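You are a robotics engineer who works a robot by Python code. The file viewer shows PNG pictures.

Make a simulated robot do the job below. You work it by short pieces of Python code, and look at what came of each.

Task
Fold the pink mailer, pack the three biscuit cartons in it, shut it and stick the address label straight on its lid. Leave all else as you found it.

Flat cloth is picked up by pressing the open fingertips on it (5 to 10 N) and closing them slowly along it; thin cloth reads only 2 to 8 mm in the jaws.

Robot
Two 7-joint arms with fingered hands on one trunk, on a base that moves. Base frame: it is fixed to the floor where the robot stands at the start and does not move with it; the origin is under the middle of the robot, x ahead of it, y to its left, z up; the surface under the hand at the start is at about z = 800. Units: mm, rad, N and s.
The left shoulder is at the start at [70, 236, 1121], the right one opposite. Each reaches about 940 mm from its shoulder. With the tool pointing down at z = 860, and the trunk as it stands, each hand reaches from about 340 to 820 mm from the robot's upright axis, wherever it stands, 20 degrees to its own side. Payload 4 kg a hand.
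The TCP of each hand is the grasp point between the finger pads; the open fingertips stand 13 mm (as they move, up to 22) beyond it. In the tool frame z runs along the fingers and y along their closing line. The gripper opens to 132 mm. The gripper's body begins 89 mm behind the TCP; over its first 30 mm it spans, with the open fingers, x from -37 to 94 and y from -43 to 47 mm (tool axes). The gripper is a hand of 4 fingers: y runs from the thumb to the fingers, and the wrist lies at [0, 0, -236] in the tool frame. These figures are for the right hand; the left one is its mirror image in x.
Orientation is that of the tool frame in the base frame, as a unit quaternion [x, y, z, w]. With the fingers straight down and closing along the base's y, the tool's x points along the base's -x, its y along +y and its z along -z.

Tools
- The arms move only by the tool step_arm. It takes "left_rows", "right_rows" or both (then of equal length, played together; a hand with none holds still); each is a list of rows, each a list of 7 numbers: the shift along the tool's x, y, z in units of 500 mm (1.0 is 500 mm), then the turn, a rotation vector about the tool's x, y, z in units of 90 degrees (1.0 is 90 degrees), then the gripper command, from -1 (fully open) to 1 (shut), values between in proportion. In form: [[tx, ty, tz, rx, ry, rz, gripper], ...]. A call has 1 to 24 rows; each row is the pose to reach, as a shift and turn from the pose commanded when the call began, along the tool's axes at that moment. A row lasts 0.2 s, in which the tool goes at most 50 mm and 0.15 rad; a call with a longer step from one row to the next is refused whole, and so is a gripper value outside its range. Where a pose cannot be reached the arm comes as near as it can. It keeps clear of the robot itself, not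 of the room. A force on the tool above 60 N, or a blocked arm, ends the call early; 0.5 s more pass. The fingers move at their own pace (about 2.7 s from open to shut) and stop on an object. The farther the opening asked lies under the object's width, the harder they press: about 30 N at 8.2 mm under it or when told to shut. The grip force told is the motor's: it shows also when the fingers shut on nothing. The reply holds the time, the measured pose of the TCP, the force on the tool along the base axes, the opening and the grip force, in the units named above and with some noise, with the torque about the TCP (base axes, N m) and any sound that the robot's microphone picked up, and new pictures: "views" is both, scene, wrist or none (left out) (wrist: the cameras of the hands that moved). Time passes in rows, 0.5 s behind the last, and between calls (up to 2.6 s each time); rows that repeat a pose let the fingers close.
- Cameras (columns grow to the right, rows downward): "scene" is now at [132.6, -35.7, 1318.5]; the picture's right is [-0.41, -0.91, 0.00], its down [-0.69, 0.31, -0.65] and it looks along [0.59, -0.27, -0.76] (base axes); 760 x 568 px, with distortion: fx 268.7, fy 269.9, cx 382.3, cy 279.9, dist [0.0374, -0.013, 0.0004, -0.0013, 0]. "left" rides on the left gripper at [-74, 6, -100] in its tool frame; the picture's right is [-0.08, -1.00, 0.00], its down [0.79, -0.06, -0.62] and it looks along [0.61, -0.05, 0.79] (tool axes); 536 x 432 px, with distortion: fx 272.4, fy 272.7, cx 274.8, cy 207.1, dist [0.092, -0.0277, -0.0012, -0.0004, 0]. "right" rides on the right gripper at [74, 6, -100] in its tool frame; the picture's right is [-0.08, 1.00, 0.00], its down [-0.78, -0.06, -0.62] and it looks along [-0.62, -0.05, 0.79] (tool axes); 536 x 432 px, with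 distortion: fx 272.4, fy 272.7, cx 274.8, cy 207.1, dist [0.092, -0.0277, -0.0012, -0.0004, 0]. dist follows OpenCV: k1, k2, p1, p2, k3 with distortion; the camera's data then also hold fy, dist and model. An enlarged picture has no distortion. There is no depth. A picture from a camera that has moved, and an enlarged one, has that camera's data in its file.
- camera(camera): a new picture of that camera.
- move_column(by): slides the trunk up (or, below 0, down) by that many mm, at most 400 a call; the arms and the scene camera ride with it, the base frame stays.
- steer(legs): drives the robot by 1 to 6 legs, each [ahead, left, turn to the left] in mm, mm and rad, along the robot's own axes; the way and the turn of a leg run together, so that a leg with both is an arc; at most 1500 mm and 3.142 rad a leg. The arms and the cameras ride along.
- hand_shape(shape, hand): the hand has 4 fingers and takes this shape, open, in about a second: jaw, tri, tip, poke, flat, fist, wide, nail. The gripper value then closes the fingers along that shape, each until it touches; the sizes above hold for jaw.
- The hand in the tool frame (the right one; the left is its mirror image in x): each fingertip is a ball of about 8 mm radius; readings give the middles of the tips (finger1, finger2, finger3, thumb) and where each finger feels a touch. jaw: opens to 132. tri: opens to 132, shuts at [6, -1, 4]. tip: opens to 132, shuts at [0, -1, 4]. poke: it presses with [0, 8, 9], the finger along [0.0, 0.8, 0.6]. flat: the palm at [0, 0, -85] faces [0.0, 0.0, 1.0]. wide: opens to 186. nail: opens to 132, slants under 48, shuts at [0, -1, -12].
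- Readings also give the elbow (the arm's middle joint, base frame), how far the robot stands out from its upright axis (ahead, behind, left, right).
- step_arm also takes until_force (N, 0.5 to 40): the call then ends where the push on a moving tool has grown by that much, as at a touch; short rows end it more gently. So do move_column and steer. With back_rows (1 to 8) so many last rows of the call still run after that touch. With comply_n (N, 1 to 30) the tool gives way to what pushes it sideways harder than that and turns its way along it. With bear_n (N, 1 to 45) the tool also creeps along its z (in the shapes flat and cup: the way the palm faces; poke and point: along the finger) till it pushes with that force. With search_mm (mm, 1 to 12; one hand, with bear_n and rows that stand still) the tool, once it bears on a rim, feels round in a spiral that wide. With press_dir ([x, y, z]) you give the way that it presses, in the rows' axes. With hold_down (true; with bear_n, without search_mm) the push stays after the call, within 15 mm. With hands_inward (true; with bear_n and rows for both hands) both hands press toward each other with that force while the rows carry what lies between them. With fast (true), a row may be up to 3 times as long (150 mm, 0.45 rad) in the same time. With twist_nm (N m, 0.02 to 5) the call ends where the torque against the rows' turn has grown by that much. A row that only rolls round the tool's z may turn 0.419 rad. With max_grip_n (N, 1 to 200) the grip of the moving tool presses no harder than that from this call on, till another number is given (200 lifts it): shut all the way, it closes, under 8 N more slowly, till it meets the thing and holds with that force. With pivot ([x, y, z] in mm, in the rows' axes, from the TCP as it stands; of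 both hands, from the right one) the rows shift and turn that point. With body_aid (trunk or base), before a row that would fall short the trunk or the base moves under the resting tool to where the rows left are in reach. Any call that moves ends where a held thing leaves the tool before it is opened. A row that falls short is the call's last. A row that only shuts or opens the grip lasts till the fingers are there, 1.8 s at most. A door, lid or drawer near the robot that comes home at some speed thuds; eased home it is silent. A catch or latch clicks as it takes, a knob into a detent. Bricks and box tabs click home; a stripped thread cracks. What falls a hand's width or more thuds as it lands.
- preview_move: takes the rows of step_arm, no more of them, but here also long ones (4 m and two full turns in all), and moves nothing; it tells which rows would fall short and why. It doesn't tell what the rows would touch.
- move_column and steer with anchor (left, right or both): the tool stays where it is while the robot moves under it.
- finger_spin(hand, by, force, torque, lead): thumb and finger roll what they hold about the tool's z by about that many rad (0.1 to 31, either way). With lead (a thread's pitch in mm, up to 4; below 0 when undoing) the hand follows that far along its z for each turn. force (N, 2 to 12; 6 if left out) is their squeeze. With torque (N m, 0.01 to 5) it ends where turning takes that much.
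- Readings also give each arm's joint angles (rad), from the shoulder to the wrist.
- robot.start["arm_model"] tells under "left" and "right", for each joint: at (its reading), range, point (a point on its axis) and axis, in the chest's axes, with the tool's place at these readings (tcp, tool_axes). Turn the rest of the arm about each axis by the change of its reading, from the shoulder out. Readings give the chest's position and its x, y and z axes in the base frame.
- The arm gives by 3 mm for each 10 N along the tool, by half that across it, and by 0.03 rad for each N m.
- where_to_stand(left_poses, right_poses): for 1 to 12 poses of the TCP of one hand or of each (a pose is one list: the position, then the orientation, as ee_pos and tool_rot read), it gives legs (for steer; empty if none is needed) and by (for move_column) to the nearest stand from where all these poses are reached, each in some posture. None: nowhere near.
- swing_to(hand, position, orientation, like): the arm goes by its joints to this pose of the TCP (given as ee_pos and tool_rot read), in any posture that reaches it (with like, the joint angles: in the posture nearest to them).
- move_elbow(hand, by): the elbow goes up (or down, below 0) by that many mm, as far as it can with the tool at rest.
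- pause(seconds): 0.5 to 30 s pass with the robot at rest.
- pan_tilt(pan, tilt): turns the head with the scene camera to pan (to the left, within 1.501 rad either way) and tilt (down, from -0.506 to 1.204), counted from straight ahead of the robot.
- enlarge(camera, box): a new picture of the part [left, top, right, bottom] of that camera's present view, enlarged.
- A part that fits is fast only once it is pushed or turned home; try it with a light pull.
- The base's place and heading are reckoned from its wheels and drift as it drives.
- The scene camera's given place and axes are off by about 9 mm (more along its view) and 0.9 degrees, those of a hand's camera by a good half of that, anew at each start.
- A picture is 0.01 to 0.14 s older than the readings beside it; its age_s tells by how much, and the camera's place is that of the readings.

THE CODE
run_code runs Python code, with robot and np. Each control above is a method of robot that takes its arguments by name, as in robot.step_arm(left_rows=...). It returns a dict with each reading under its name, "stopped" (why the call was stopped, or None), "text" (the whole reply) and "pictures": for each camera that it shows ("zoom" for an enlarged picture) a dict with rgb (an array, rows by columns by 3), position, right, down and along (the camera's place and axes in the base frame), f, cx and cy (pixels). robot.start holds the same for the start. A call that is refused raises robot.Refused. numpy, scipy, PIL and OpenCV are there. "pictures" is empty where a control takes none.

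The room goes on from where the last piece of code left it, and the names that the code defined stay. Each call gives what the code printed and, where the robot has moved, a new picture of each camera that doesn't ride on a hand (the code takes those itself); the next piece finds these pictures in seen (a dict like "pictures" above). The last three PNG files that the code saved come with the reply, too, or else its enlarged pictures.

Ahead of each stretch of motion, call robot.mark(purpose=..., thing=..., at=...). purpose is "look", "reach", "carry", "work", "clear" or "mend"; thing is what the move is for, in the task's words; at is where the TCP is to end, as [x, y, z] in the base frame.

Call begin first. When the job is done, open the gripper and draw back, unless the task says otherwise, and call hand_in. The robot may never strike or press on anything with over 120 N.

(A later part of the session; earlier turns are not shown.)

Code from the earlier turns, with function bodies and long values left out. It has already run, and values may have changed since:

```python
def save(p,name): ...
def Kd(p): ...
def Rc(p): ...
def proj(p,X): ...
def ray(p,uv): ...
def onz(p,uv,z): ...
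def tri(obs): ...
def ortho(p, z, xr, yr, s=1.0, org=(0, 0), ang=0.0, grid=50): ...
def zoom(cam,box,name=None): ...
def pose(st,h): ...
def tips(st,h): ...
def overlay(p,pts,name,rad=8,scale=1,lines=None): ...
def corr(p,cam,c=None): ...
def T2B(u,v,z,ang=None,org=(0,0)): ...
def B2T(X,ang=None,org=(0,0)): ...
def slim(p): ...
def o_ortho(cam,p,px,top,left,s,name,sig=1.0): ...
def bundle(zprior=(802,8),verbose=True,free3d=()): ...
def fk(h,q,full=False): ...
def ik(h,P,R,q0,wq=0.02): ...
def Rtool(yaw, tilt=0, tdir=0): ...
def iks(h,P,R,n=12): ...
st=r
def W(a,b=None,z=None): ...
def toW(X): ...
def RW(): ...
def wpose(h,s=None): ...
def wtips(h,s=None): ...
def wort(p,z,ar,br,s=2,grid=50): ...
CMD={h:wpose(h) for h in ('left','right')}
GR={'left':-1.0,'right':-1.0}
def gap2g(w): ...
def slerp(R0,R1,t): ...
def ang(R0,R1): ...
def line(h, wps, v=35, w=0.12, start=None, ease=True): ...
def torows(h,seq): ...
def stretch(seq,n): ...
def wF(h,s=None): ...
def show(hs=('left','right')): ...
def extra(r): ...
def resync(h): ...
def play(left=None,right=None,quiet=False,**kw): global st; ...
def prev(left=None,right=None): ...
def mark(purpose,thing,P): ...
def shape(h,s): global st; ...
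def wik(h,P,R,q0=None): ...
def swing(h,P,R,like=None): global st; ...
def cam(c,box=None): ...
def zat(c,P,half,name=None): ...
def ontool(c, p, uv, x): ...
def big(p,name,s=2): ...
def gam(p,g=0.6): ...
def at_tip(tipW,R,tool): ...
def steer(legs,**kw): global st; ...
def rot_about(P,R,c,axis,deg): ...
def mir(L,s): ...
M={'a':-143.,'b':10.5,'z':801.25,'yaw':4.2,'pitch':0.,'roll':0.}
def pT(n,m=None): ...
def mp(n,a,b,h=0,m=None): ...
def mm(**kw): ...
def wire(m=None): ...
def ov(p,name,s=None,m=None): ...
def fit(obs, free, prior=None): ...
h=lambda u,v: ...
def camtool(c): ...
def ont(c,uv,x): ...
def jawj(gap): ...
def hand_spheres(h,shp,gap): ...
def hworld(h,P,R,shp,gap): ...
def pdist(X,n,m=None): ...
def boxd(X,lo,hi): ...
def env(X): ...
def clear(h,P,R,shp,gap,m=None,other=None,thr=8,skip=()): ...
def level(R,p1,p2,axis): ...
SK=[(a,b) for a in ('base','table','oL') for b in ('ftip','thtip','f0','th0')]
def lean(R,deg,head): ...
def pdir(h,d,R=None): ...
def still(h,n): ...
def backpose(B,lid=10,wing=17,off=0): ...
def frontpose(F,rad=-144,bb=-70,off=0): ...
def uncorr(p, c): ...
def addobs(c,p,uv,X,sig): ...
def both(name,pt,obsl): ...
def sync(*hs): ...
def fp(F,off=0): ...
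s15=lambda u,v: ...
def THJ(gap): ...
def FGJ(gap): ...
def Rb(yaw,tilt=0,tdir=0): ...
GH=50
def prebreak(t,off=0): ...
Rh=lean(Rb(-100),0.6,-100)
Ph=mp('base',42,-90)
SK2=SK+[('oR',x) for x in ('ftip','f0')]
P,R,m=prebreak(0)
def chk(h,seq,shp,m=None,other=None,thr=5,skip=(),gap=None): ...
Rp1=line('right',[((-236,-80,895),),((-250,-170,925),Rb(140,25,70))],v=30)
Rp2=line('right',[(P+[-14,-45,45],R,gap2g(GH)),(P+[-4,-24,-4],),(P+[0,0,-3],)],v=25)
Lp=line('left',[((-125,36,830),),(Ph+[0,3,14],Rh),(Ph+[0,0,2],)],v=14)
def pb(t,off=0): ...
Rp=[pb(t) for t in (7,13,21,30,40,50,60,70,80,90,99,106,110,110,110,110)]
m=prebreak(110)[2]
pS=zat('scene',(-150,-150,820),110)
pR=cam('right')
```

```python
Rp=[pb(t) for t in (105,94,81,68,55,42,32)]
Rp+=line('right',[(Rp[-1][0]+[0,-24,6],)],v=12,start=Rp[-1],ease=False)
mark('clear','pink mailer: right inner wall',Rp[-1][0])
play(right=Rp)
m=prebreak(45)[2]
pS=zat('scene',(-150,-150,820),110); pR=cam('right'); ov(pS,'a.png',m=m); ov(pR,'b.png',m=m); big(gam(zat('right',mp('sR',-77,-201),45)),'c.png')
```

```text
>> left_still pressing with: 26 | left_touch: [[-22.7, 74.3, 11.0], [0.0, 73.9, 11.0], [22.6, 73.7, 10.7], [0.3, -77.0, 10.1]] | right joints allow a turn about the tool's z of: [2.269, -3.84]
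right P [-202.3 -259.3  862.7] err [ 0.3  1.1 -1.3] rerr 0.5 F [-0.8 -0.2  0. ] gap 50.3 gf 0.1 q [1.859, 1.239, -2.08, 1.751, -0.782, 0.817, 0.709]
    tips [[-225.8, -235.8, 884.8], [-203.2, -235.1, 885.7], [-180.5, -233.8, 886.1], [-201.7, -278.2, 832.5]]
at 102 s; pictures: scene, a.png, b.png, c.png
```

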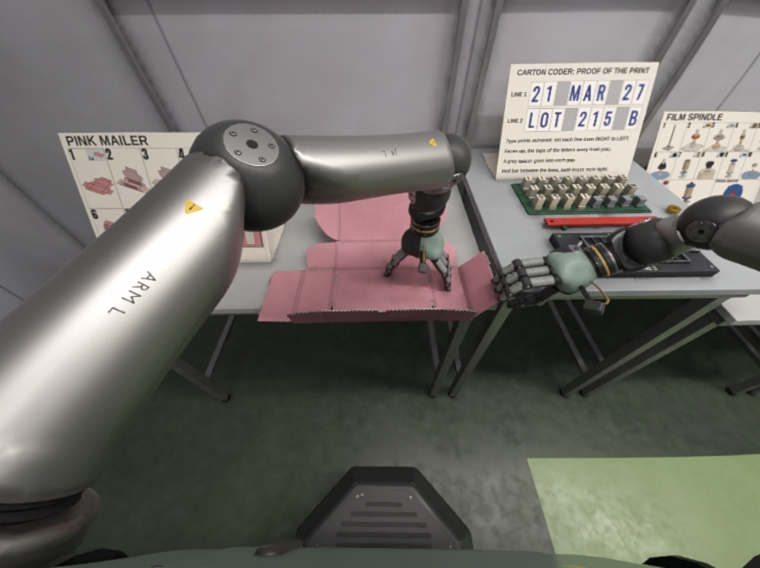

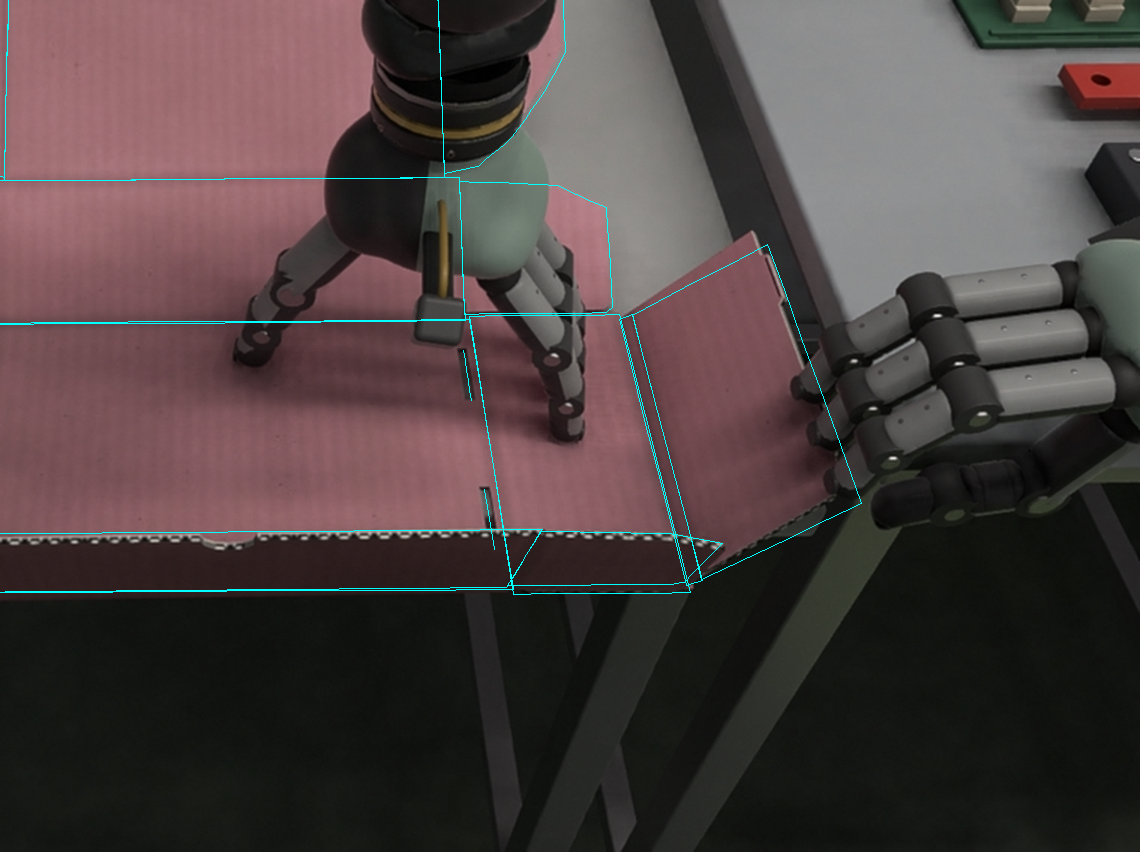

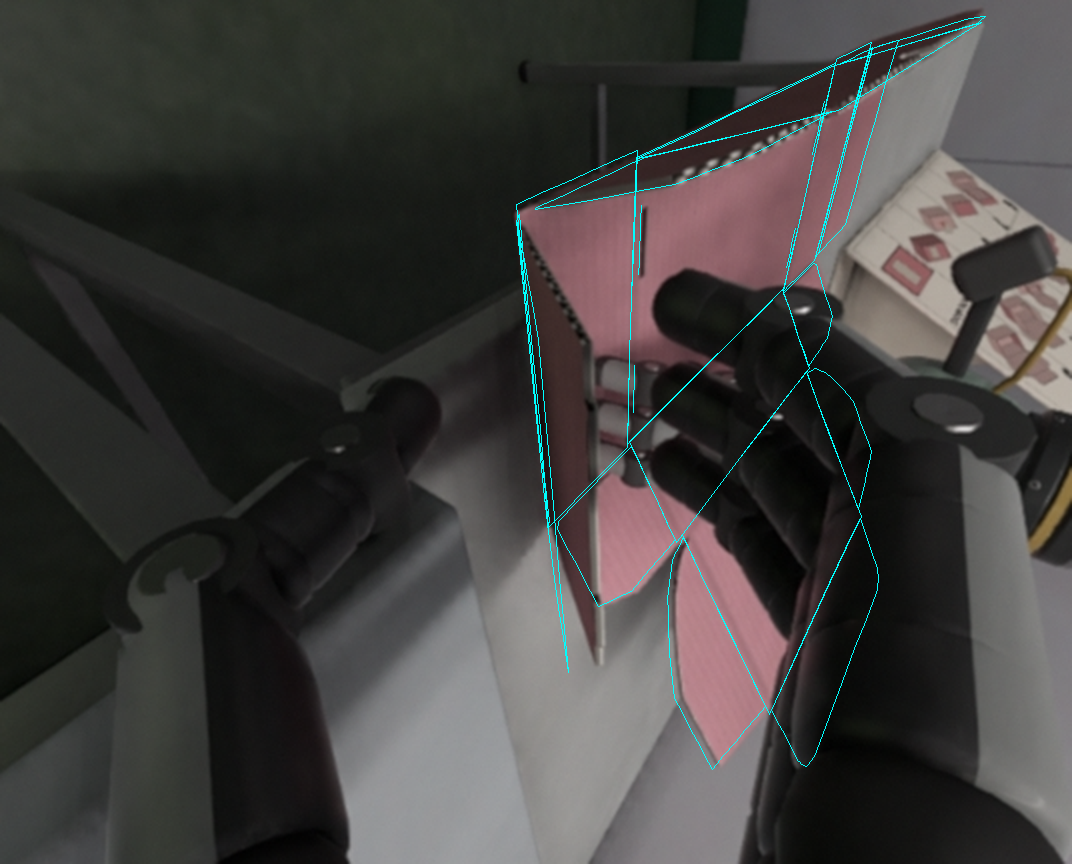

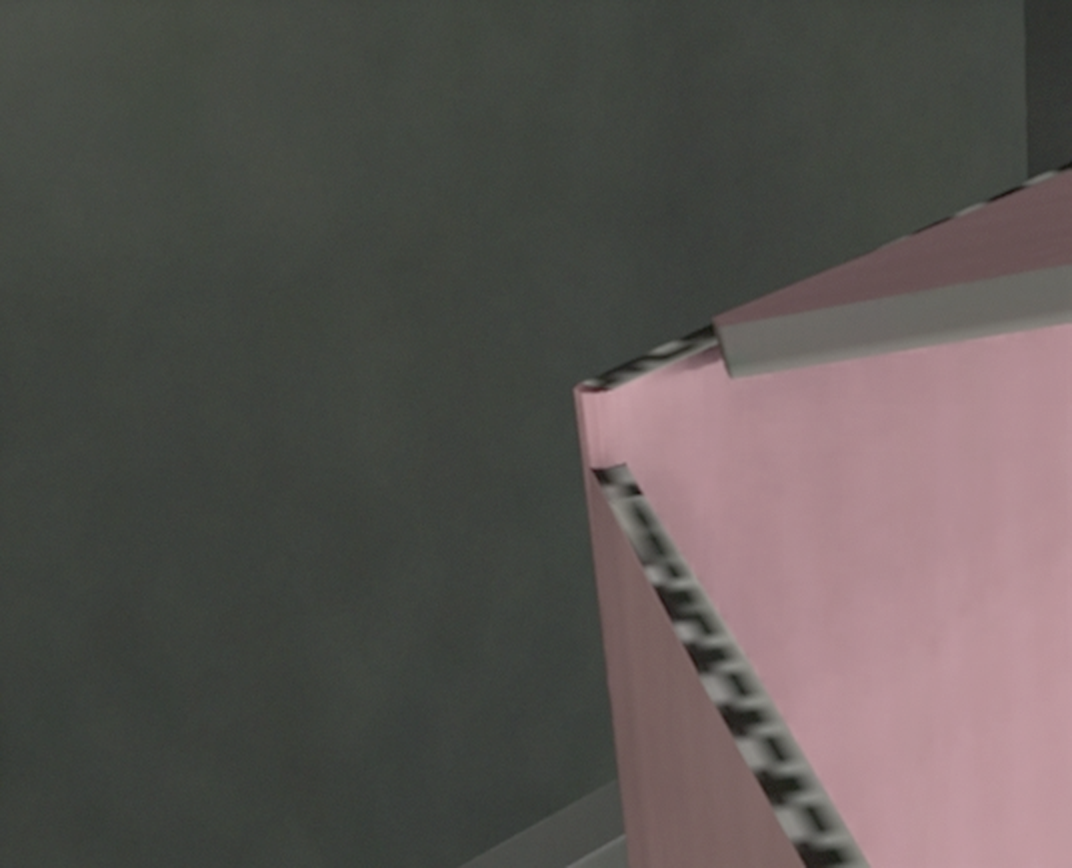

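```python
M.update(sR=50,iR=7,B=29,lid=1)
GL=80
Rh=Rb(180); Ph=mp('base',19,244); Ph[2]=816
SK3=SK+[(a,x) for a in ('iL','sL') for x in ('ftip','f0','thtip','th0')]
print(wik('left',Ph,Rh,[1.9,.4,-2,1.6,-1.1,.3,0]))
def backpose(B,lid=None,wing=None,off=0):
    lid=np.interp(B,[29,90],[1,6]) if lid is None else lid; wing=np.interp(B,[29,90],[0,9]) if wing is None else wing
    m=mm(B=B,lid=lid,wR=wing); c=mp('wR',np.interp(B,[29,75],[244,262]),np.interp(B,[29,75],[-168,-164]),-9.5-off,m); th=B+lid
    psi=np.interp(th,[30,55,80,105,140],[85,105,140,165,178]); tau=np.interp(th,[30,55,80,105,140],[45,32,14,2,-8])
    R=lean(Rb(psi,tau,psi),np.interp(th,[30,55,85],[16,12,0]),0); return at_tip(c,R,THJ(GH)),R,m
q=[1.7,.3,-2,.7,-1,.8,.7]
for B in (29,40,55,70,85,100,115,135):
    P,R,m=backpose(B); q,e,mg,el=wik('right',P,R,q)
    print(B,P,q,round(e,1),round(mg,2),clear('right',P,R,'jaw',GH,m,('left',Ph,Rh,'jaw',GL)),'L',clear('left',Ph,Rh,'jaw',GL,m,thr=15,skip=SK3))
```

```text
(array([ 2. ,  0.6, -2.2,  1.6, -1.2,  0.3, -0.6]), np.float64(0.0023666210544902432), np.float64(0.28193084907939636), array([-351.8,  416.4, 1219.5]))
29 [  75.6 -134.3  901.5] [ 1.6  0.5 -1.7  0.8 -0.8  0.8  0.6] 0.0 0.62 {'wR:th0': -3.4, 'wR:th1': 6.7, 'wR:thtip': -1.6} L {}
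40 [  57.9 -131.2  930.5] [ 1.8  0.3 -2.   0.7 -0.9  0.9  0.5] 0.0 0.55 {'wR:th0': -3.8, 'wR:th1': 4.8, 'wR:thtip': -1.5} L {}
55 [  20.6 -128.9  963.7] [ 2.   0.2 -2.3  0.7 -0.9  1.2  0.5] 0.0 0.23 {'lid:ftip': 5.7, 'wR:th0': -3.4, 'wR:th1': 1.1, 'wR:thtip': -0.5} L {}
70 [ -31.7 -131.9  986.2] [ 2.1  0.  -2.6  0.8 -1.1  1.3 -0. ] 0.9 0.0 {'wR:th0': 2.8, 'wR:th1': 6.1, 'wR:thtip': 0.3} L {}
85 [ -89.4 -139.9  993.9] [ 2.3  0.1 -2.5  1.2 -1.1  1.1 -0.1] 0.0 0.1 {'wR:th0': 5.9, 'wR:thtip': 0.2} L {}
100 [-142.4 -148.9  984.8] [ 2.3  0.3 -2.3  1.6 -1.2  0.7 -0.2] 0.0 0.29 {'wR:th0': 7.4, 'wR:thtip': 0.3} L {'wL:block': 4.1}
115 [-188.1 -153.2  965.4] [ 2.4  0.5 -2.2  1.9 -1.2  0.6 -0.1] 0.0 0.3 {'wR:thtip': 0.2} L {'wL:block': 6.0}
135 [-238.6 -158.5  922.7] [ 2.3  0.6 -2.1  2.2 -1.2  0.3 -0. ] 0.0 0.3 {'wR:thtip': 0.2} L {}
at 102 s; pictures: none, as the robot has not moved
```

```python
Ph=mp('base',19,253); Ph[2]=816
def backpose(B,lid=None,wing=None,off=0):
    lid=np.interp(B,[29,90],[1,6]) if lid is None else lid; wing=np.interp(B,[29,90],[0,9]) if wing is None else wing
    m=mm(B=B,lid=lid,wR=wing); c=mp('wR',np.interp(B,[29,75],[248,264]),np.interp(B,[29,75],[-169,-165]),-9.5-off,m); th=B+lid
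    psi=np.interp(th,[30,55,80,105,140],[88,108,142,165,178]); tau=np.interp(th,[30,55,80,105,140],[52,33,10,0,-8])
    R=lean(Rb(psi,tau,psi),np.interp(th,[30,55,80,100],[14,11,3,0]),0); return at_tip(c,R,THJ(GH)),R,m
q=[1.7,.3,-2,.7,-1,.8,.7]
for B in (29,40,55,70,85,100,115,135):
    P,R,m=backpose(B); q,e,mg,el=wik('right',P,R,q)
    print(B,P,q,round(e,1),round(mg,2),clear('right',P,R,'jaw',GH,m,('left',Ph,Rh,'jaw',GL)),'L',clear('left',Ph,Rh,'jaw',GL,m,thr=15,skip=SK3))
sync('right'); resync('left')
P,R,m=backpose(29)
Rp=line('right',[((-190,-275,905),),((-30,-215,925),R),(P+[2,-32,-2],),(P+[0,0,-5],)],v=35)
Lp=line('left',[((-107,-80,845),),((-135,100,870),Rb(-140)),(Ph+[0,0,22],Rh,gap2g(GL)),(Ph+[0,0,3],)],v=32)
n=max(len(Rp),len(Lp)); print(len(Rp),len(Lp))
chk('right',Rp,'jaw',other=lambda i:('left',*Lp[min(i,len(Lp)-1)][:2],'jaw',110)); chk('left',Lp,'jaw',skip=SK3+SK2)
prev(left=Lp,right=Rp)
prev(right=Rp[-1:]+[backpose(B)[:2]+(gap2g(GH),) for B in range(35,140,5)])
```

```text
29 [  78.3 -138.7  905.8] [ 1.6  0.4 -2.   0.6 -0.6  1.1  0.7] 0.0 0.55 {'wR:th0': -2.0, 'wR:thtip': -0.9} L {}
40 [  59.8 -134.1  934.6] [ 1.8  0.3 -2.2  0.6 -0.7  1.2  0.7] 0.0 0.36 {'wR:th0': -2.3, 'wR:th1': 6.6, 'wR:thtip': -1.0} L {}
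55 [  21.1 -130.5  966.3] [ 2.   0.2 -2.4  0.7 -0.8  1.3  0.5] 0.0 0.12 {'wR:th0': -2.3, 'wR:th1': 2.2, 'wR:thtip': -0.3} L {}
70 [ -32.5 -133.3  986.4] [ 2.1  0.  -2.6  0.9 -1.   1.2  0.1] 0.0 0.0 {'wR:th0': 2.4, 'wR:th1': 6.4, 'wR:thtip': 0.2} L {}
85 [ -90.4 -141.3  993.2] [ 2.3  0.2 -2.4  1.3 -1.2  0.9 -0.1] 0.0 0.19 {'wR:th0': 5.2, 'wR:thtip': 0.3} L {}
100 [-143.3 -149.9  985.5] [ 2.3  0.3 -2.2  1.6 -1.2  0.7 -0.2] 0.0 0.29 {'wR:th0': 7.1, 'wR:thtip': 0.2} L {'wL:block': 11.2}
115 [-189.3 -154.2  966.3] [ 2.4  0.5 -2.2  1.9 -1.2  0.5 -0.1] 0.0 0.29 {'wR:thtip': 0.2} L {'wL:block': 12.7}
135 [-240.2 -159.6  923.9] [ 2.3  0.6 -2.1  2.2 -1.2  0.3 -0. ] 0.0 0.3 {'wR:thtip': 0.3} L {}
13 17
  right 12 [  78.3 -138.7  900.8] {'wR:th0': 2.3, 'wR:thtip': 3.4}
every row is in reach
left fingertips at the last pose, as now bent (base frame): [[294.0, -66.0, 809.0], [286.0, -88.0, 809.0], [278.0, -109.0, 809.0], [427.0, -139.0, 810.0]]
right fingertips at the last pose, as now bent (base frame): [[395.0, -529.0, 916.0], [416.0, -537.0, 922.0], [437.0, -545.0, 928.0], [412.0, -582.0, 871.0]]
right hand would fall short: row 9, 10, 11, 12, 13, 14, 15, 16, 17, 18, 19, 20, 21, 22 (row 9: the arm would meet the other arm; short by 7.0 mm and 0.052 rad; another posture of the arm reaches the last pose; with body_aid the robot looks for a place from which the rows are in reach)
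right fingertips at the last pose, as now bent (base frame): [[69.0, -478.0, 913.0], [77.0, -456.0, 913.0], [85.0, -435.0, 913.0], [140.0, -481.0, 924.0]]
at 102 s; pictures: scene
```

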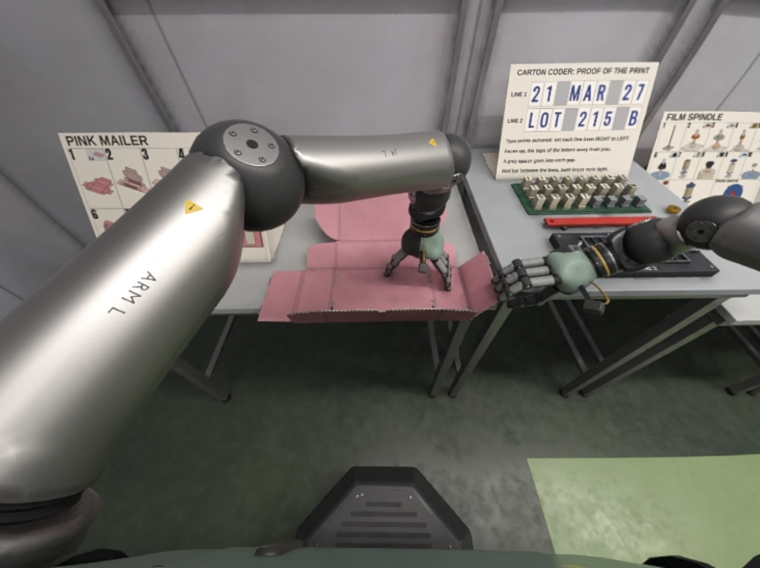

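```python
mark('reach','pink mailer: lid wing, to pre-fold the back wall',P)
play(left=Lp,right=Rp)
resync('left'); sync('right')
mark('work','pink mailer: hold the left flap down',CMD['left'][0])
Pl=CMD['left'][0].copy(); Pl[2]=811
play(left=[(Pl,CMD['left'][1],GR['left'])]*6,bear_n=30,hold_down=True)
pS=zat('scene',(-50,0,850),170); pR=cam('right'); ov(pS,'a.png'); ov(pR,'b.png')
prev(right=[backpose(B)[:2]+(gap2g(GH),) for B in range(30,140,5)])
```

```text
>> left_touch: [[-19.6, 46.3, 14.3], [-0.6, 46.3, 14.4], [23.2, 44.5, 14.1], [2.7, -52.6, 13.3]] | left joints allow a turn about the tool's z of: [2.443, -3.665] | right joints allow a turn about the tool's z of: [2.618, -5.061]
left P [-136.4  262.5  817.1] err [-1.3  2.1 -1.9] rerr 0.9 F [ 2.7  0.1 11.1] gap 73.7 gf 2.2 q [1.995, 0.642, -2.218, 1.653, -1.169, 0.314, -0.592]
    tips [[-182.0, 284.9, 812.2], [-181.5, 261.6, 812.1], [-178.3, 238.1, 812.8], [-89.9, 263.4, 812.1]]
right P [  79.  -141.8  900.3] err [ 0.7 -3.  -0.5] rerr 0.5 F [ 0.2  0.2 -0.7] gap 50.1 gf 0.1 q [1.653, 0.435, -2.011, 0.7, -0.492, 1.059, 0.796]
    tips [[51.9, -117.3, 916.5], [73.7, -117.5, 922.7], [95.7, -117.1, 928.5], [86.1, -160.7, 871.0]]
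  >> left_mean force: [5.12, 2.46, 29.03] | left_still pressing with: 30 | left_touch: [[-19.8, 46.6, 14.1], [-0.5, 46.6, 14.3], [21.8, 44.0, 14.5], [0.2, -47.6, 12.7]] | right_mean force: [0.11, -0.28, 0.25] | left joints allow a turn about the tool's z of: [2.443, -3.665]
left P [-135.1  261.8  815.3] err [0.6 0.7 8.7] rerr 0.0 F [ 3.2  4.9 29.1] gap 74.7 gf 0.9 q [1.986, 0.634, -2.218, 1.63, -1.171, 0.33, -0.609]
    tips [[-181.3, 284.2, 812.3], [-182.1, 261.5, 811.7], [-178.3, 237.7, 811.2], [-87.5, 262.8, 810.4]]
every row is in reach
right fingertips at the last pose, as now bent (base frame): [[69.0, -474.0, 913.0], [78.0, -452.0, 914.0], [86.0, -430.0, 913.0], [140.0, -477.0, 924.0]]
at 108 s; pictures: scene, a.png, b.png
```

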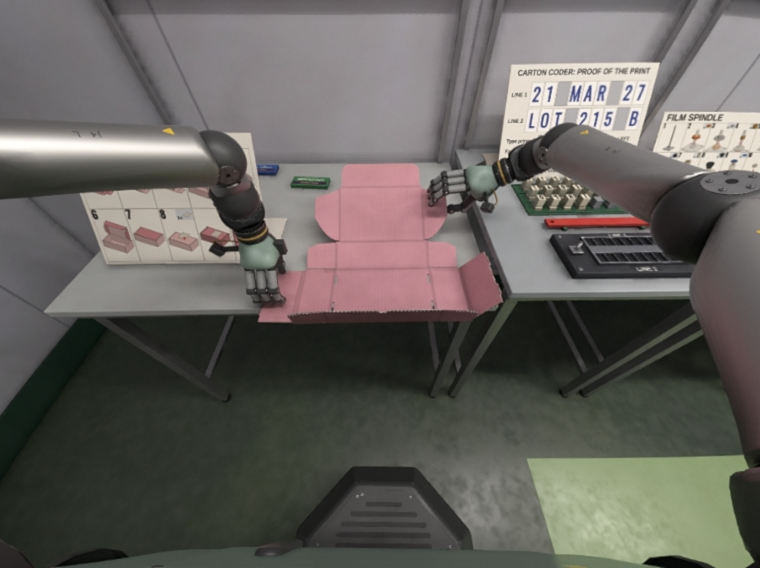

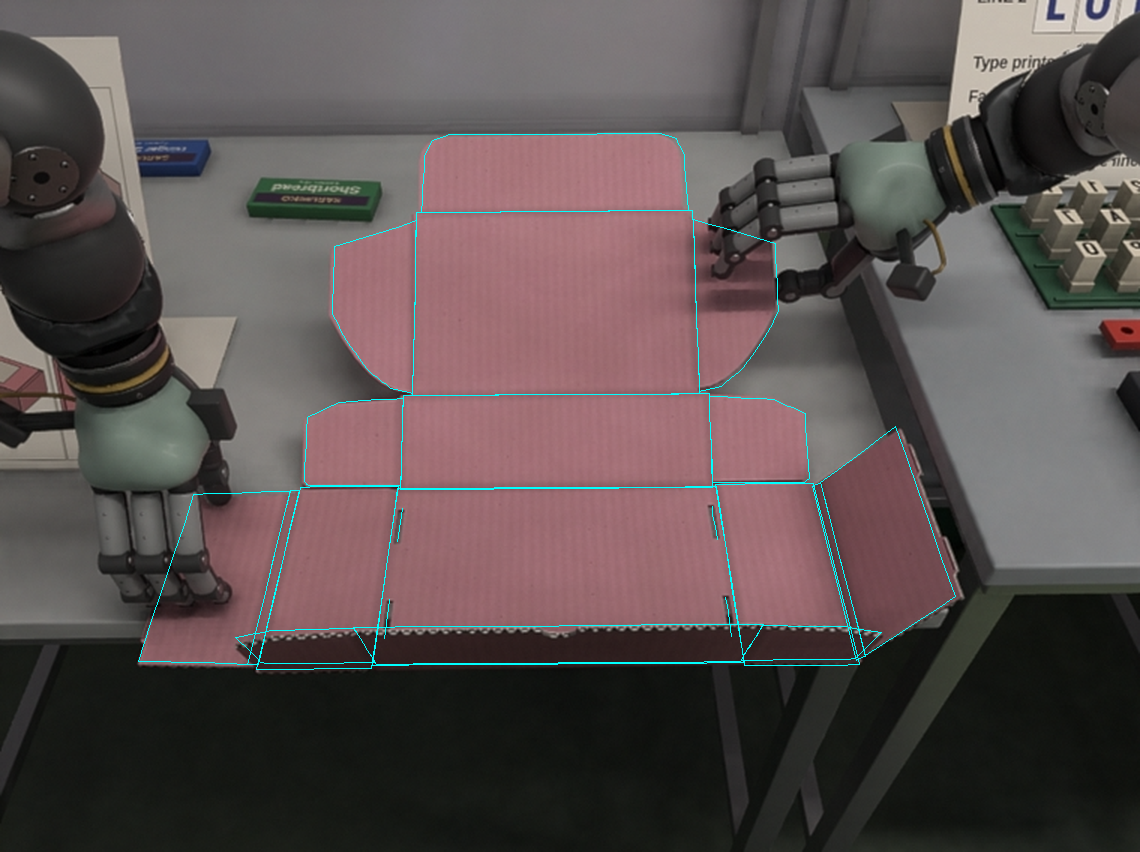

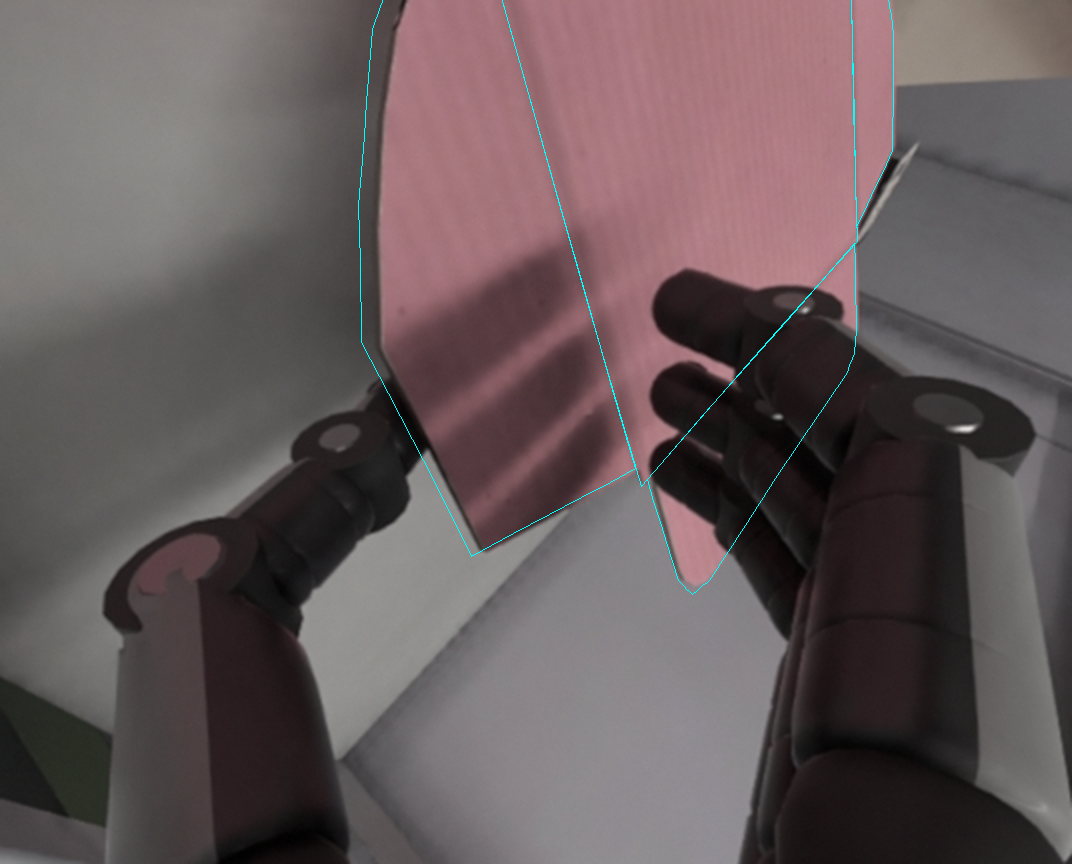

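```python
def bp(B,**k): P,R,m=backpose(B,**k); return (P+[0,2,0],R,gap2g(GH))
Rp=[bp(B) for B in (28.5,31,35,41,47,53,59,65,71,77,83,89,94,97,98)]
mark('work','pink mailer: back wall',bp(135)[0])
play(right=Rp); show(['left'])
m=backpose(98)[2]
pS=zat('scene',(-100,0,880),170); pR=cam('right'); ov(pS,'a.png',m=m); ov(pR,'b.png',m=m)
```

```text
Traceback (most recent call last):
  File "code59", line 4, in <module>
    play(right=Rp); show(['left'])
    ~~~~^^^^^^^^^^
  File "code14", line 56, in play
    r=robot.step_arm(**args,**kw); st=r; LOG.append({k:v for k,v in r.items() if k!='pictures'})
Refused: row 7 steps farther than a row can; nothing moved
at 108 s; pictures: scene
```

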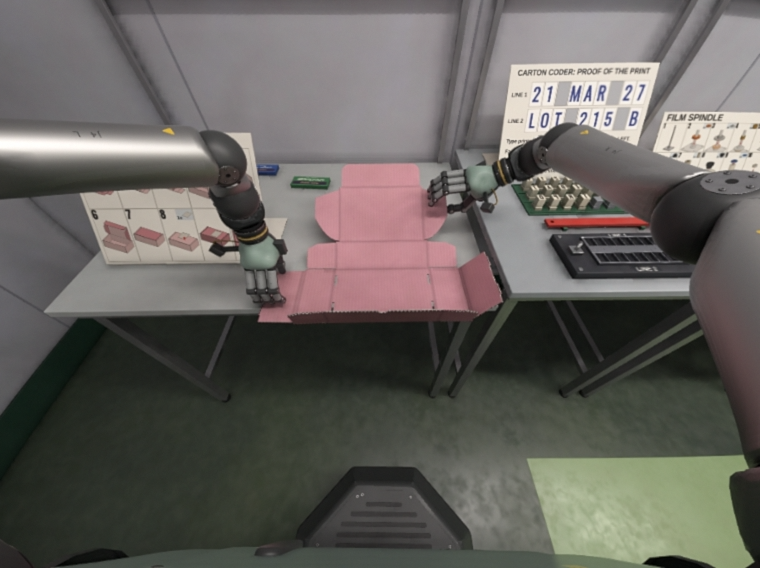

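```python
def curve(h,f,t0,t1,v=20,w=0.125,n=30): return line(h,[f(t) for t in np.linspace(t0,t1,n)],v=v,w=w)
Rp=curve('right',bp,28.5,98,v=18)
play(right=Rp); show(['left'])
m=backpose(98)[2]
pS=zat('scene',(-100,0,880),170); pR=cam('right'); ov(pS,'a.png',m=m); ov(pR,'b.png',m=m)
```

```text
>> left_still pressing with: 30 | left_touch: [[-20.5, 48.8, 13.4], [-0.9, 47.8, 13.8], [21.6, 45.2, 13.1], [-0.1, -48.0, 10.7]] | right_touch: [-, -, -, [1.1, -26.0, 6.7]] | right joints allow a turn about the tool's z of: [3.142, -2.967]
right P [-139.2 -145.5  986.7] err [-2.5  1.5 -0.6] rerr 0.2 F [ 1.4 -0.6 -1.1] gap 49.9 gf 0.0 q [2.349, 0.332, -2.244, 1.604, -1.18, 0.719, -0.15]
    tips [[-176.4, -159.0, 981.6], [-171.2, -137.0, 982.2], [-166.0, -114.8, 981.9], [-105.0, -154.6, 982.6]]
left P [-135.2  261.2  815.2] err [0.5 0.2 8.6] rerr 0.4 F [ 3.   2.6 29.2] gap 75.2 gf 0.4 q [1.99, 0.634, -2.218, 1.63, -1.171, 0.33, -0.614]
    tips [[-181.3, 283.8, 812.0], [-182.2, 261.1, 811.3], [-178.2, 237.6, 810.7], [-87.6, 261.5, 810.0]]
at 112 s; pictures: scene, a.png, b.png
```

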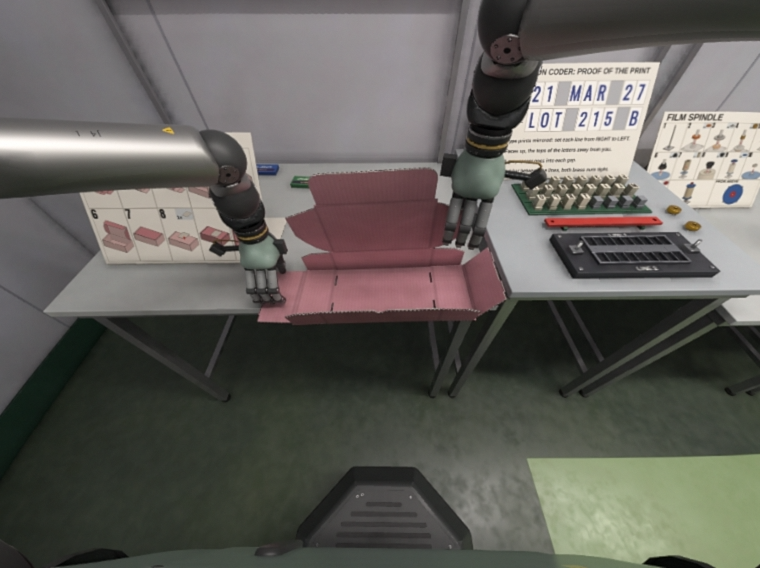

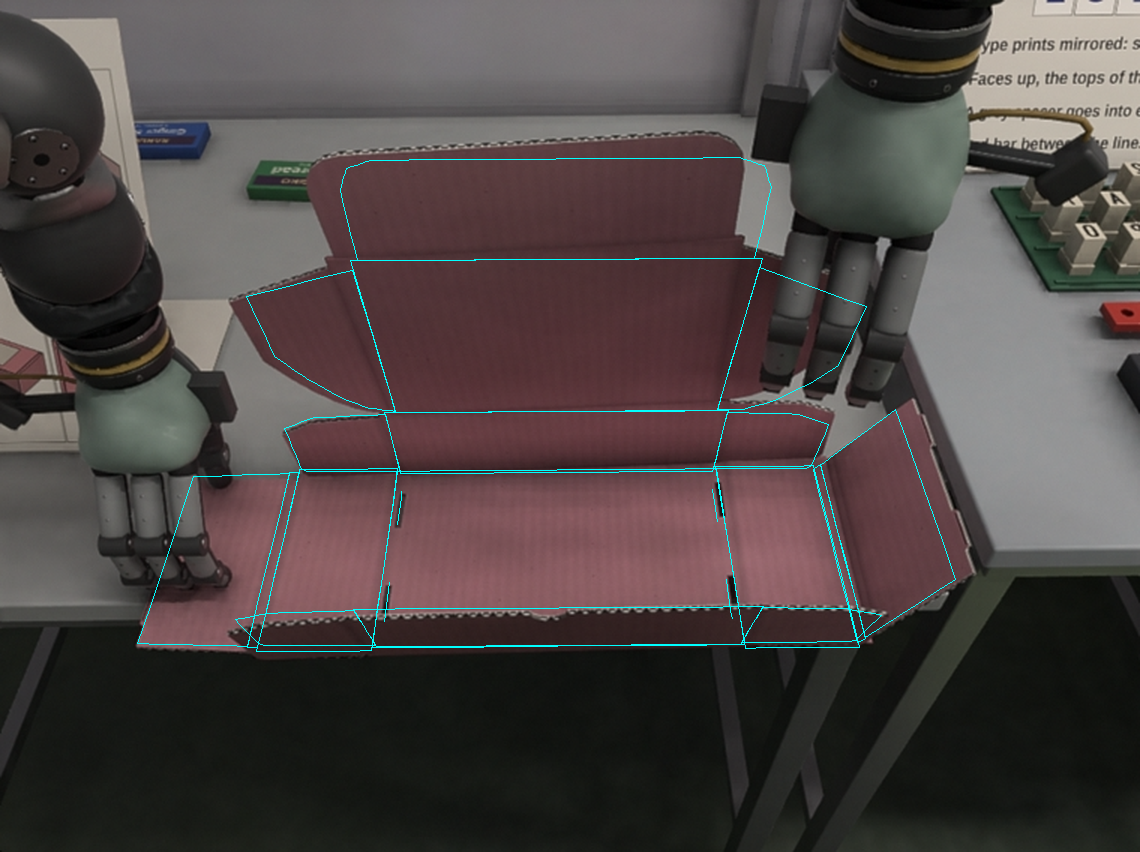

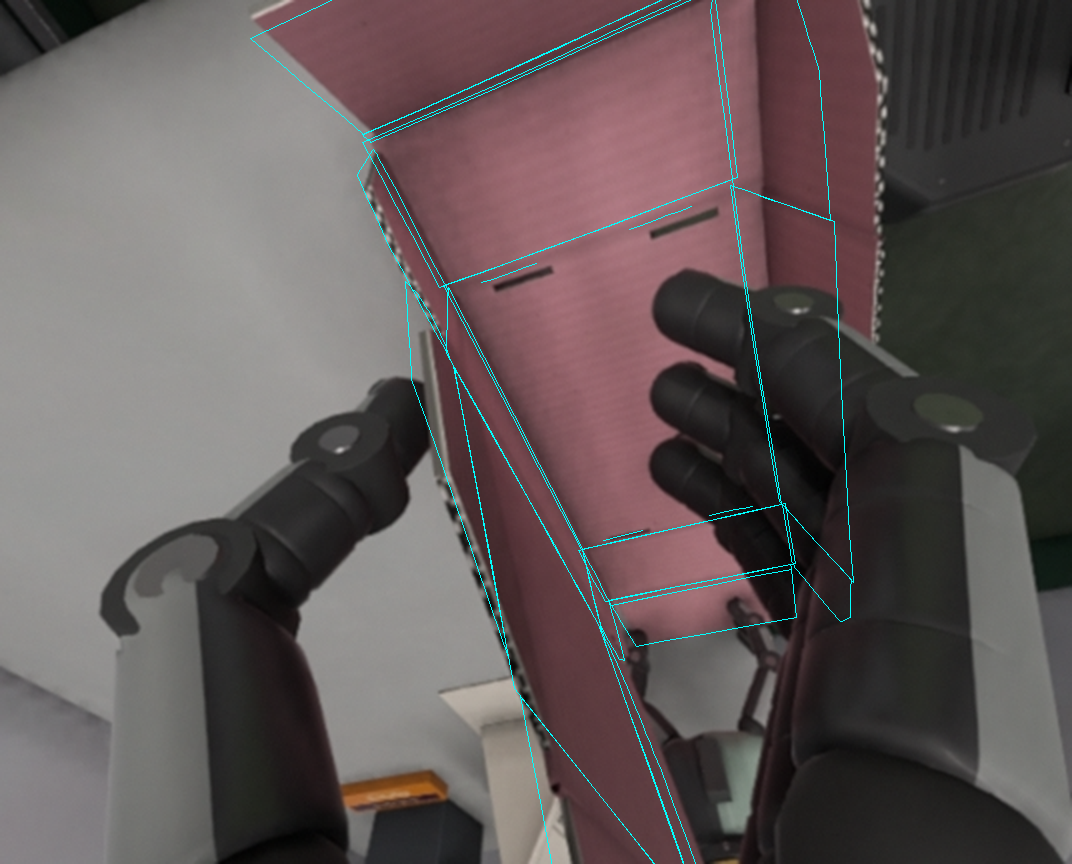

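```python
Msave=dict(M); M.update(B=98,lid=5,wR=9,roll=-3,z=812)
obs=[(pS,s15(720,495),'base',42,-117),(pS,s15(732,589),'base',-42,-117),(pS,s15(401,508),'base',42,117),(pS,s15(386,601),'base',-42,117),(pS,s15(231,301),'wL',280,178),(pS,s15(327,258),'lid',309.5,112.5),(pS,s15(742,237),'lid',309.5,-112.5),(pS,s15(833,412),'BeR',137,-194.5),(pS,s15(283,431),'BeL',137,194.5),(pS,s15(229,633),'FeL',-137,194.5),(pS,s15(885,615),'FeR',-137,-194.5),
 (pR,h(523,279),'base',42,-117),(pR,h(684,223),'base',-42,-117),(pR,h(429,332),'wR',222,-178),(pR,h(450,478),'wR',280,-178),(pR,h(553,752),'wR',302,-112.5)]
fit(obs,['a','b','yaw','z','roll','pitch','B','lid','wR'])
Rw,tw=pT('wR'); print('thumb in wing',(wtips('right')[3]-tw)@Rw)
```

```text
{'a': -154.0, 'b': 6.5, 'yaw': 0.1, 'z': 809.1, 'roll': -3.5, 'pitch': 1.4, 'B': 96.4, 'lid': 5.9, 'wR': 8.0}
res mm [-0.1  2.9  0.2  5.  -0.1  0.6  0.1  2.7 -1.3 -1.2 -0.7  0.2  1.3  0.9  1.4 -0.4 -0.   0.2  0.4 -2.5 -0.2 -0.8 -1.7  0.4 -1.7  0.3 -0.3 -0.   0.4  0.6 -0.1
  0.8]
thumb in wing [ 242.9 -170.5  -10. ]
at 112 s; pictures: none, as the robot has not moved
```

```python
M.update(Msave); M.update(a=-153,b=7,yaw=0.4)
def bp2(B):
    m=mm(B=B,lid=6,wR=9); c=mp('wR',244,-169,-10,m); th=B+6
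    psi=np.interp(th,[80,105,140],[150,165,176]); tau=np.interp(th,[80,105,140],[6,0,-8])
    R=Rb(psi,tau,psi); return at_tip(c,R,THJ(GH)),R,gap2g(GH)
for B in (105,120,138): print(B,clear('right',*bp2(B)[:2],'jaw',GH,mm(B=B,lid=6,wR=9)))
sync('right')
Rp=curve('right',bp2,103,138,v=11); Rp+=[Rp[-1]]*3
play(right=Rp); show(['left'])
m=mm(B=136,lid=6,wR=9)
pS=zat('scene',(-150,0,880),170); pR=cam('right'); ov(pS,'a.png',m=m); ov(pR,'b.png',m=m)
```

```text
105 {'wR:thtip': 0.7}
120 {'wR:thtip': 0.8}
138 {'wR:thtip': 0.8}
  >> left_mean force: [3.91, 1.66, 28.72] | left_still pressing with: 30 | left_touch: [[-21.6, 48.0, 14.7], [-1.5, 47.8, 14.2], [22.1, 46.3, 14.0], [0.9, -48.3, 11.8]] | right_mean force: [0.94, -1.09, 1.13] | right_touch: [-, -, -, [-0.8, -29.0, 9.0]] | right joints allow a turn about the tool's z of: [2.967, -3.142]
right P [-236.1 -160.   905.4] err [0.7 1.  0.8] rerr 0.4 F [ 1.  -0.7  0.7] gap 50.1 gf 0.0 q [2.346, 0.55, -2.203, 2.19, -1.063, 0.29, 0.033]
    tips [[-269.0, -180.6, 896.0], [-268.2, -158.0, 896.3], [-267.3, -135.2, 895.9], [-201.3, -162.2, 907.4]]
left P [-135.7  260.   815.8] err [ 0.  -1.1  9.2] rerr 0.4 F [ 3.2  3.1 30. ] gap 75.4 gf 0.1 q [1.99, 0.632, -2.218, 1.63, -1.171, 0.332, -0.614]
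    tips [[-181.8, 282.6, 812.6], [-182.7, 259.9, 811.9], [-178.7, 236.3, 811.2], [-88.1, 260.2, 810.7]]
at 115 s; pictures: scene, a.png, b.png
```

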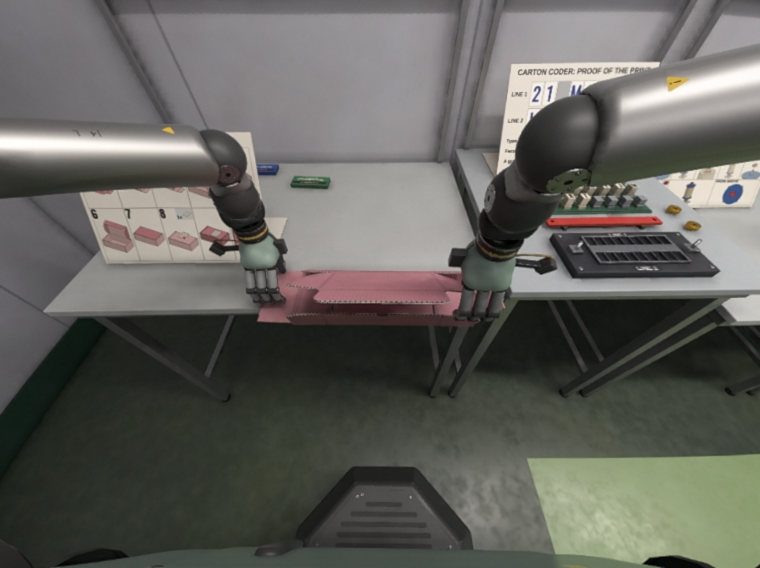

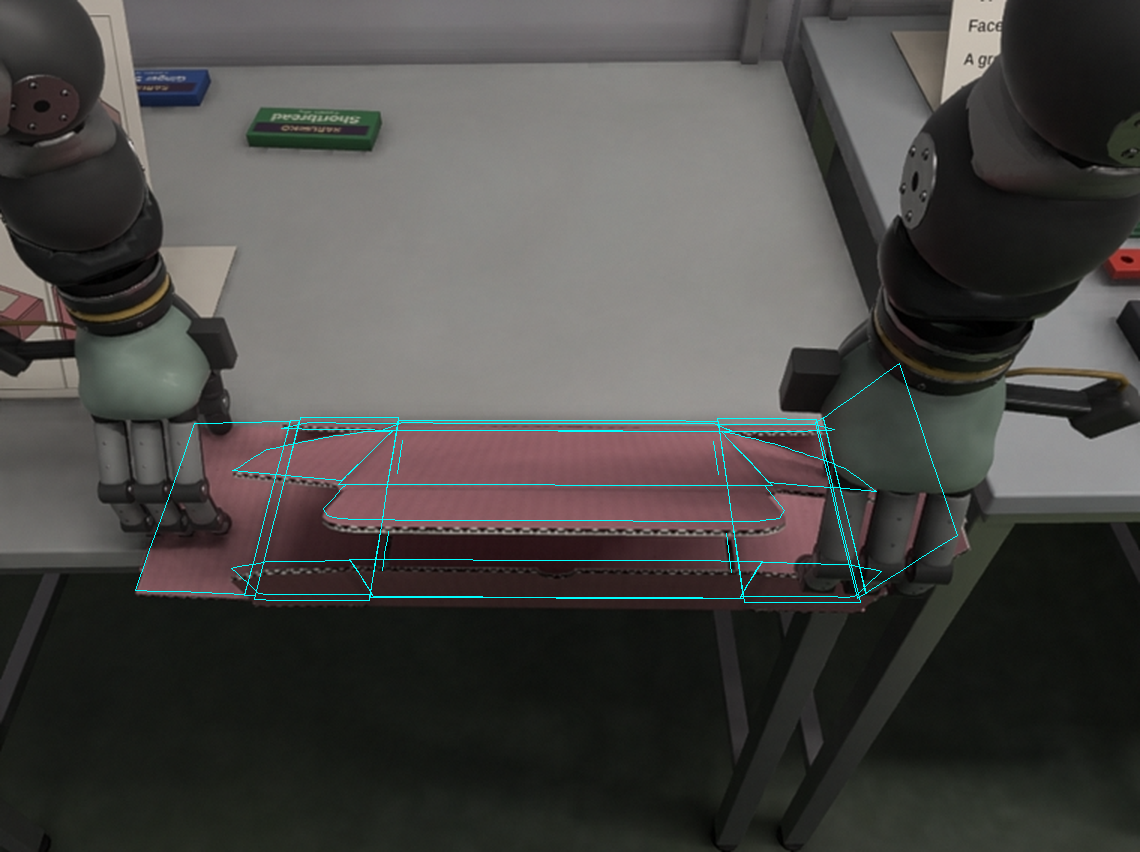

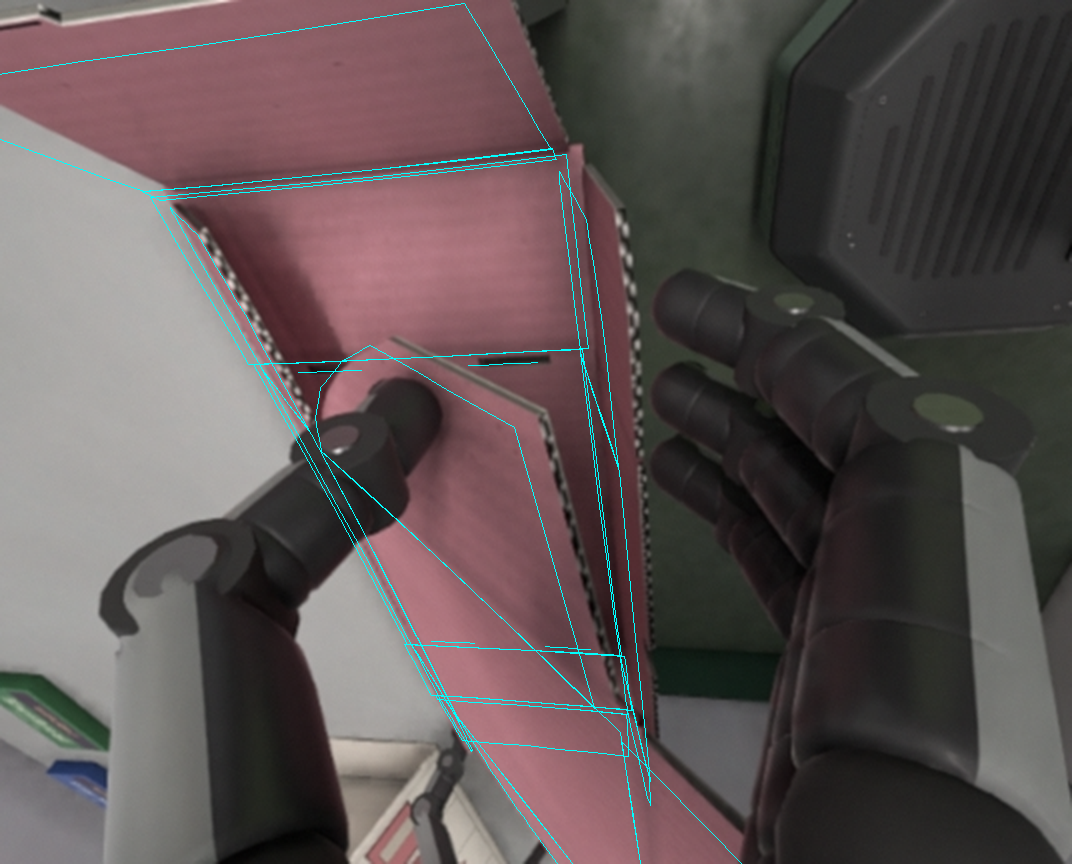

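```python
M.update(B=134,lid=6,wR=9)
obs=[(pS,s15(388,550),'base',-42,117),(pS,s15(729,552),'base',-42,-117),(pS,s15(235,475),'wL',280,178),(pS,s15(340,488),'lid',309.5,112.5),(pS,s15(770,490),'lid',309.5,-112.5),(pS,s15(232,575),'FeL',-137,194.5),(pS,s15(136,592),'iL',-74,278),(pS,s15(283,426),'BeL',137,194.5),(pS,s15(254,605),'oL',-81,198),
 (pR,h(514,360),'base',-42,-117),(pR,h(391,340),'wR',222,-178),(pR,h(545,414),'wR',280,-178),(pR,h(622,709),'wR',302,-112.5),(pR,h(582,145),'oR',-81,-198),(pR,h(206,233),'BeR',137,-194.5),(pR,h(310,418),'B',154,-120)]
fit(obs,['a','b','yaw','B','lid','wR','F','BeR'])
Rw,tw=pT('wR'); print('thumb in wing',(wtips('right')[3]-tw)@Rw)
```

```text
{'a': -156.4, 'b': 5.5, 'yaw': -0.0, 'B': 133.5, 'lid': 9.8, 'wR': 12.1, 'F': 72.5, 'BeR': 1.4}
res mm [-1.   2.8  1.5  3.8 -0.7 -1.  -0.4  0.2  2.5  1.3 -0.1 -0.   0.4  0.   0.3  0.5  0.6 -1.6 -1.3  0.6 -0.1 -0.3  0.3  0.6 -2.3 -0.7 -0.7  1.6 -0.2 -1.3  0.8
  6.7]
thumb in wing [ 242.  -166.8  -10.1]
at 115 s; pictures: none, as the robot has not moved
```

```python
M.update(BeR=0,F=74)
def bp3(B,off=0):
    l=np.interp(B,[70,134],[3,9.8]); wg=np.interp(B,[70,134],[2,12])
    m=mm(B=B,lid=l,wR=wg); c=mp('wR',242,-166.8,-10-off,m); th=B+l
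    psi=np.interp(th,[60,80,105,143],[135,150,165,176]); tau=np.interp(th,[60,80,105,143],[16,6,0,-8])
    R=Rb(psi,tau,psi); return at_tip(c,R,THJ(GH)),R,gap2g(GH)
sync('right')
Rp=[bp3(B) for B in (135,137,138.5,138.5,138.5,138.5)]
play(right=Rp)
Rp=curve('right',bp3,137,62,v=16)
for B in (80,70,62): print(B,clear('right',*bp3(B)[:2],'jaw',GH,mm(B=max(B,72),lid=3,wR=2)))
mark('work','pink mailer: back wall, let it spring back',Rp[-1][0])
play(right=Rp)
m=mm(B=68,lid=2,wR=1)
pS=zat('scene',(-100,0,880),170); pR=cam('right'); ov(pS,'a.png',m=m); ov(pR,'b.png',m=m)
```

```text
>> left_mean force: [4.14, 0.99, 28.45] | left_still pressing with: 30 | left_touch: [[-21.4, 47.9, 13.8], [-1.0, 48.2, 13.7], [22.7, 46.3, 13.6], [0.0, -47.3, 12.1]] | right_mean force: [1.68, -0.11, 1.99] | right_touch: [-, -, -, [-2.3, -29.8, 10.6]] | right joints allow a turn about the tool's z of: [2.967, -3.142]
right P [-245.6 -159.8  894.8] err [-0.4 -0.1 -0.5] rerr 0.5 F [1.2 1.2 1.7] gap 50.0 gf 0.1 q [2.332, 0.56, -2.203, 2.234, -1.056, 0.243, 0.065]
    tips [[-278.4, -180.4, 885.0], [-277.6, -157.8, 885.4], [-276.7, -135.0, 885.0], [-210.8, -162.0, 896.5]]
80 {'tuck:block': -0.7, 'wR:th0': 1.3, 'wR:th1': 6.0, 'wR:thtip': -2.4}
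70 {'tuck:block': 3.7, 'wR:thtip': 6.4}
62 {'lid:f0': -2.0, 'lid:f1': 3.9, 'lid:f2': 3.8, 'lid:ftip': -8.1, 'tuck:f2': 2.6, 'tuck:palm': 3.9, 'wR:f0': 2.7, 'wR:f2': 7.0, 'wR:ftip': -2.8}
  >> left_still pressing with: 30 | left_touch: [[-20.7, 47.9, 14.0], [-1.7, 48.0, 14.3], [21.9, 45.9, 14.1], [-0.1, -47.5, 12.0]] | right hand out of reach, approached as far as the arm can: row 18 (row 18: joint 3 at its end (1 is at the shoulder); short by 9.0 mm and 0.035 rad) | right joints allow a turn about the tool's z of: [3.316, -2.793]
right P [ -38.7 -141.3  963.4] err [-15.9  -1.5   7.1] rerr 5.8 F [ 0.2  0.1 -0.3] gap 50.1 gf 0.0 q [2.053, -0.019, -2.543, 0.759, -1.33, 1.196, -0.312]
    tips [[-78.6, -140.0, 964.0], [-65.5, -121.5, 964.7], [-52.5, -102.8, 964.6], [-10.9, -161.1, 954.0]]
at 121 s; pictures: scene, a.png, b.png
```

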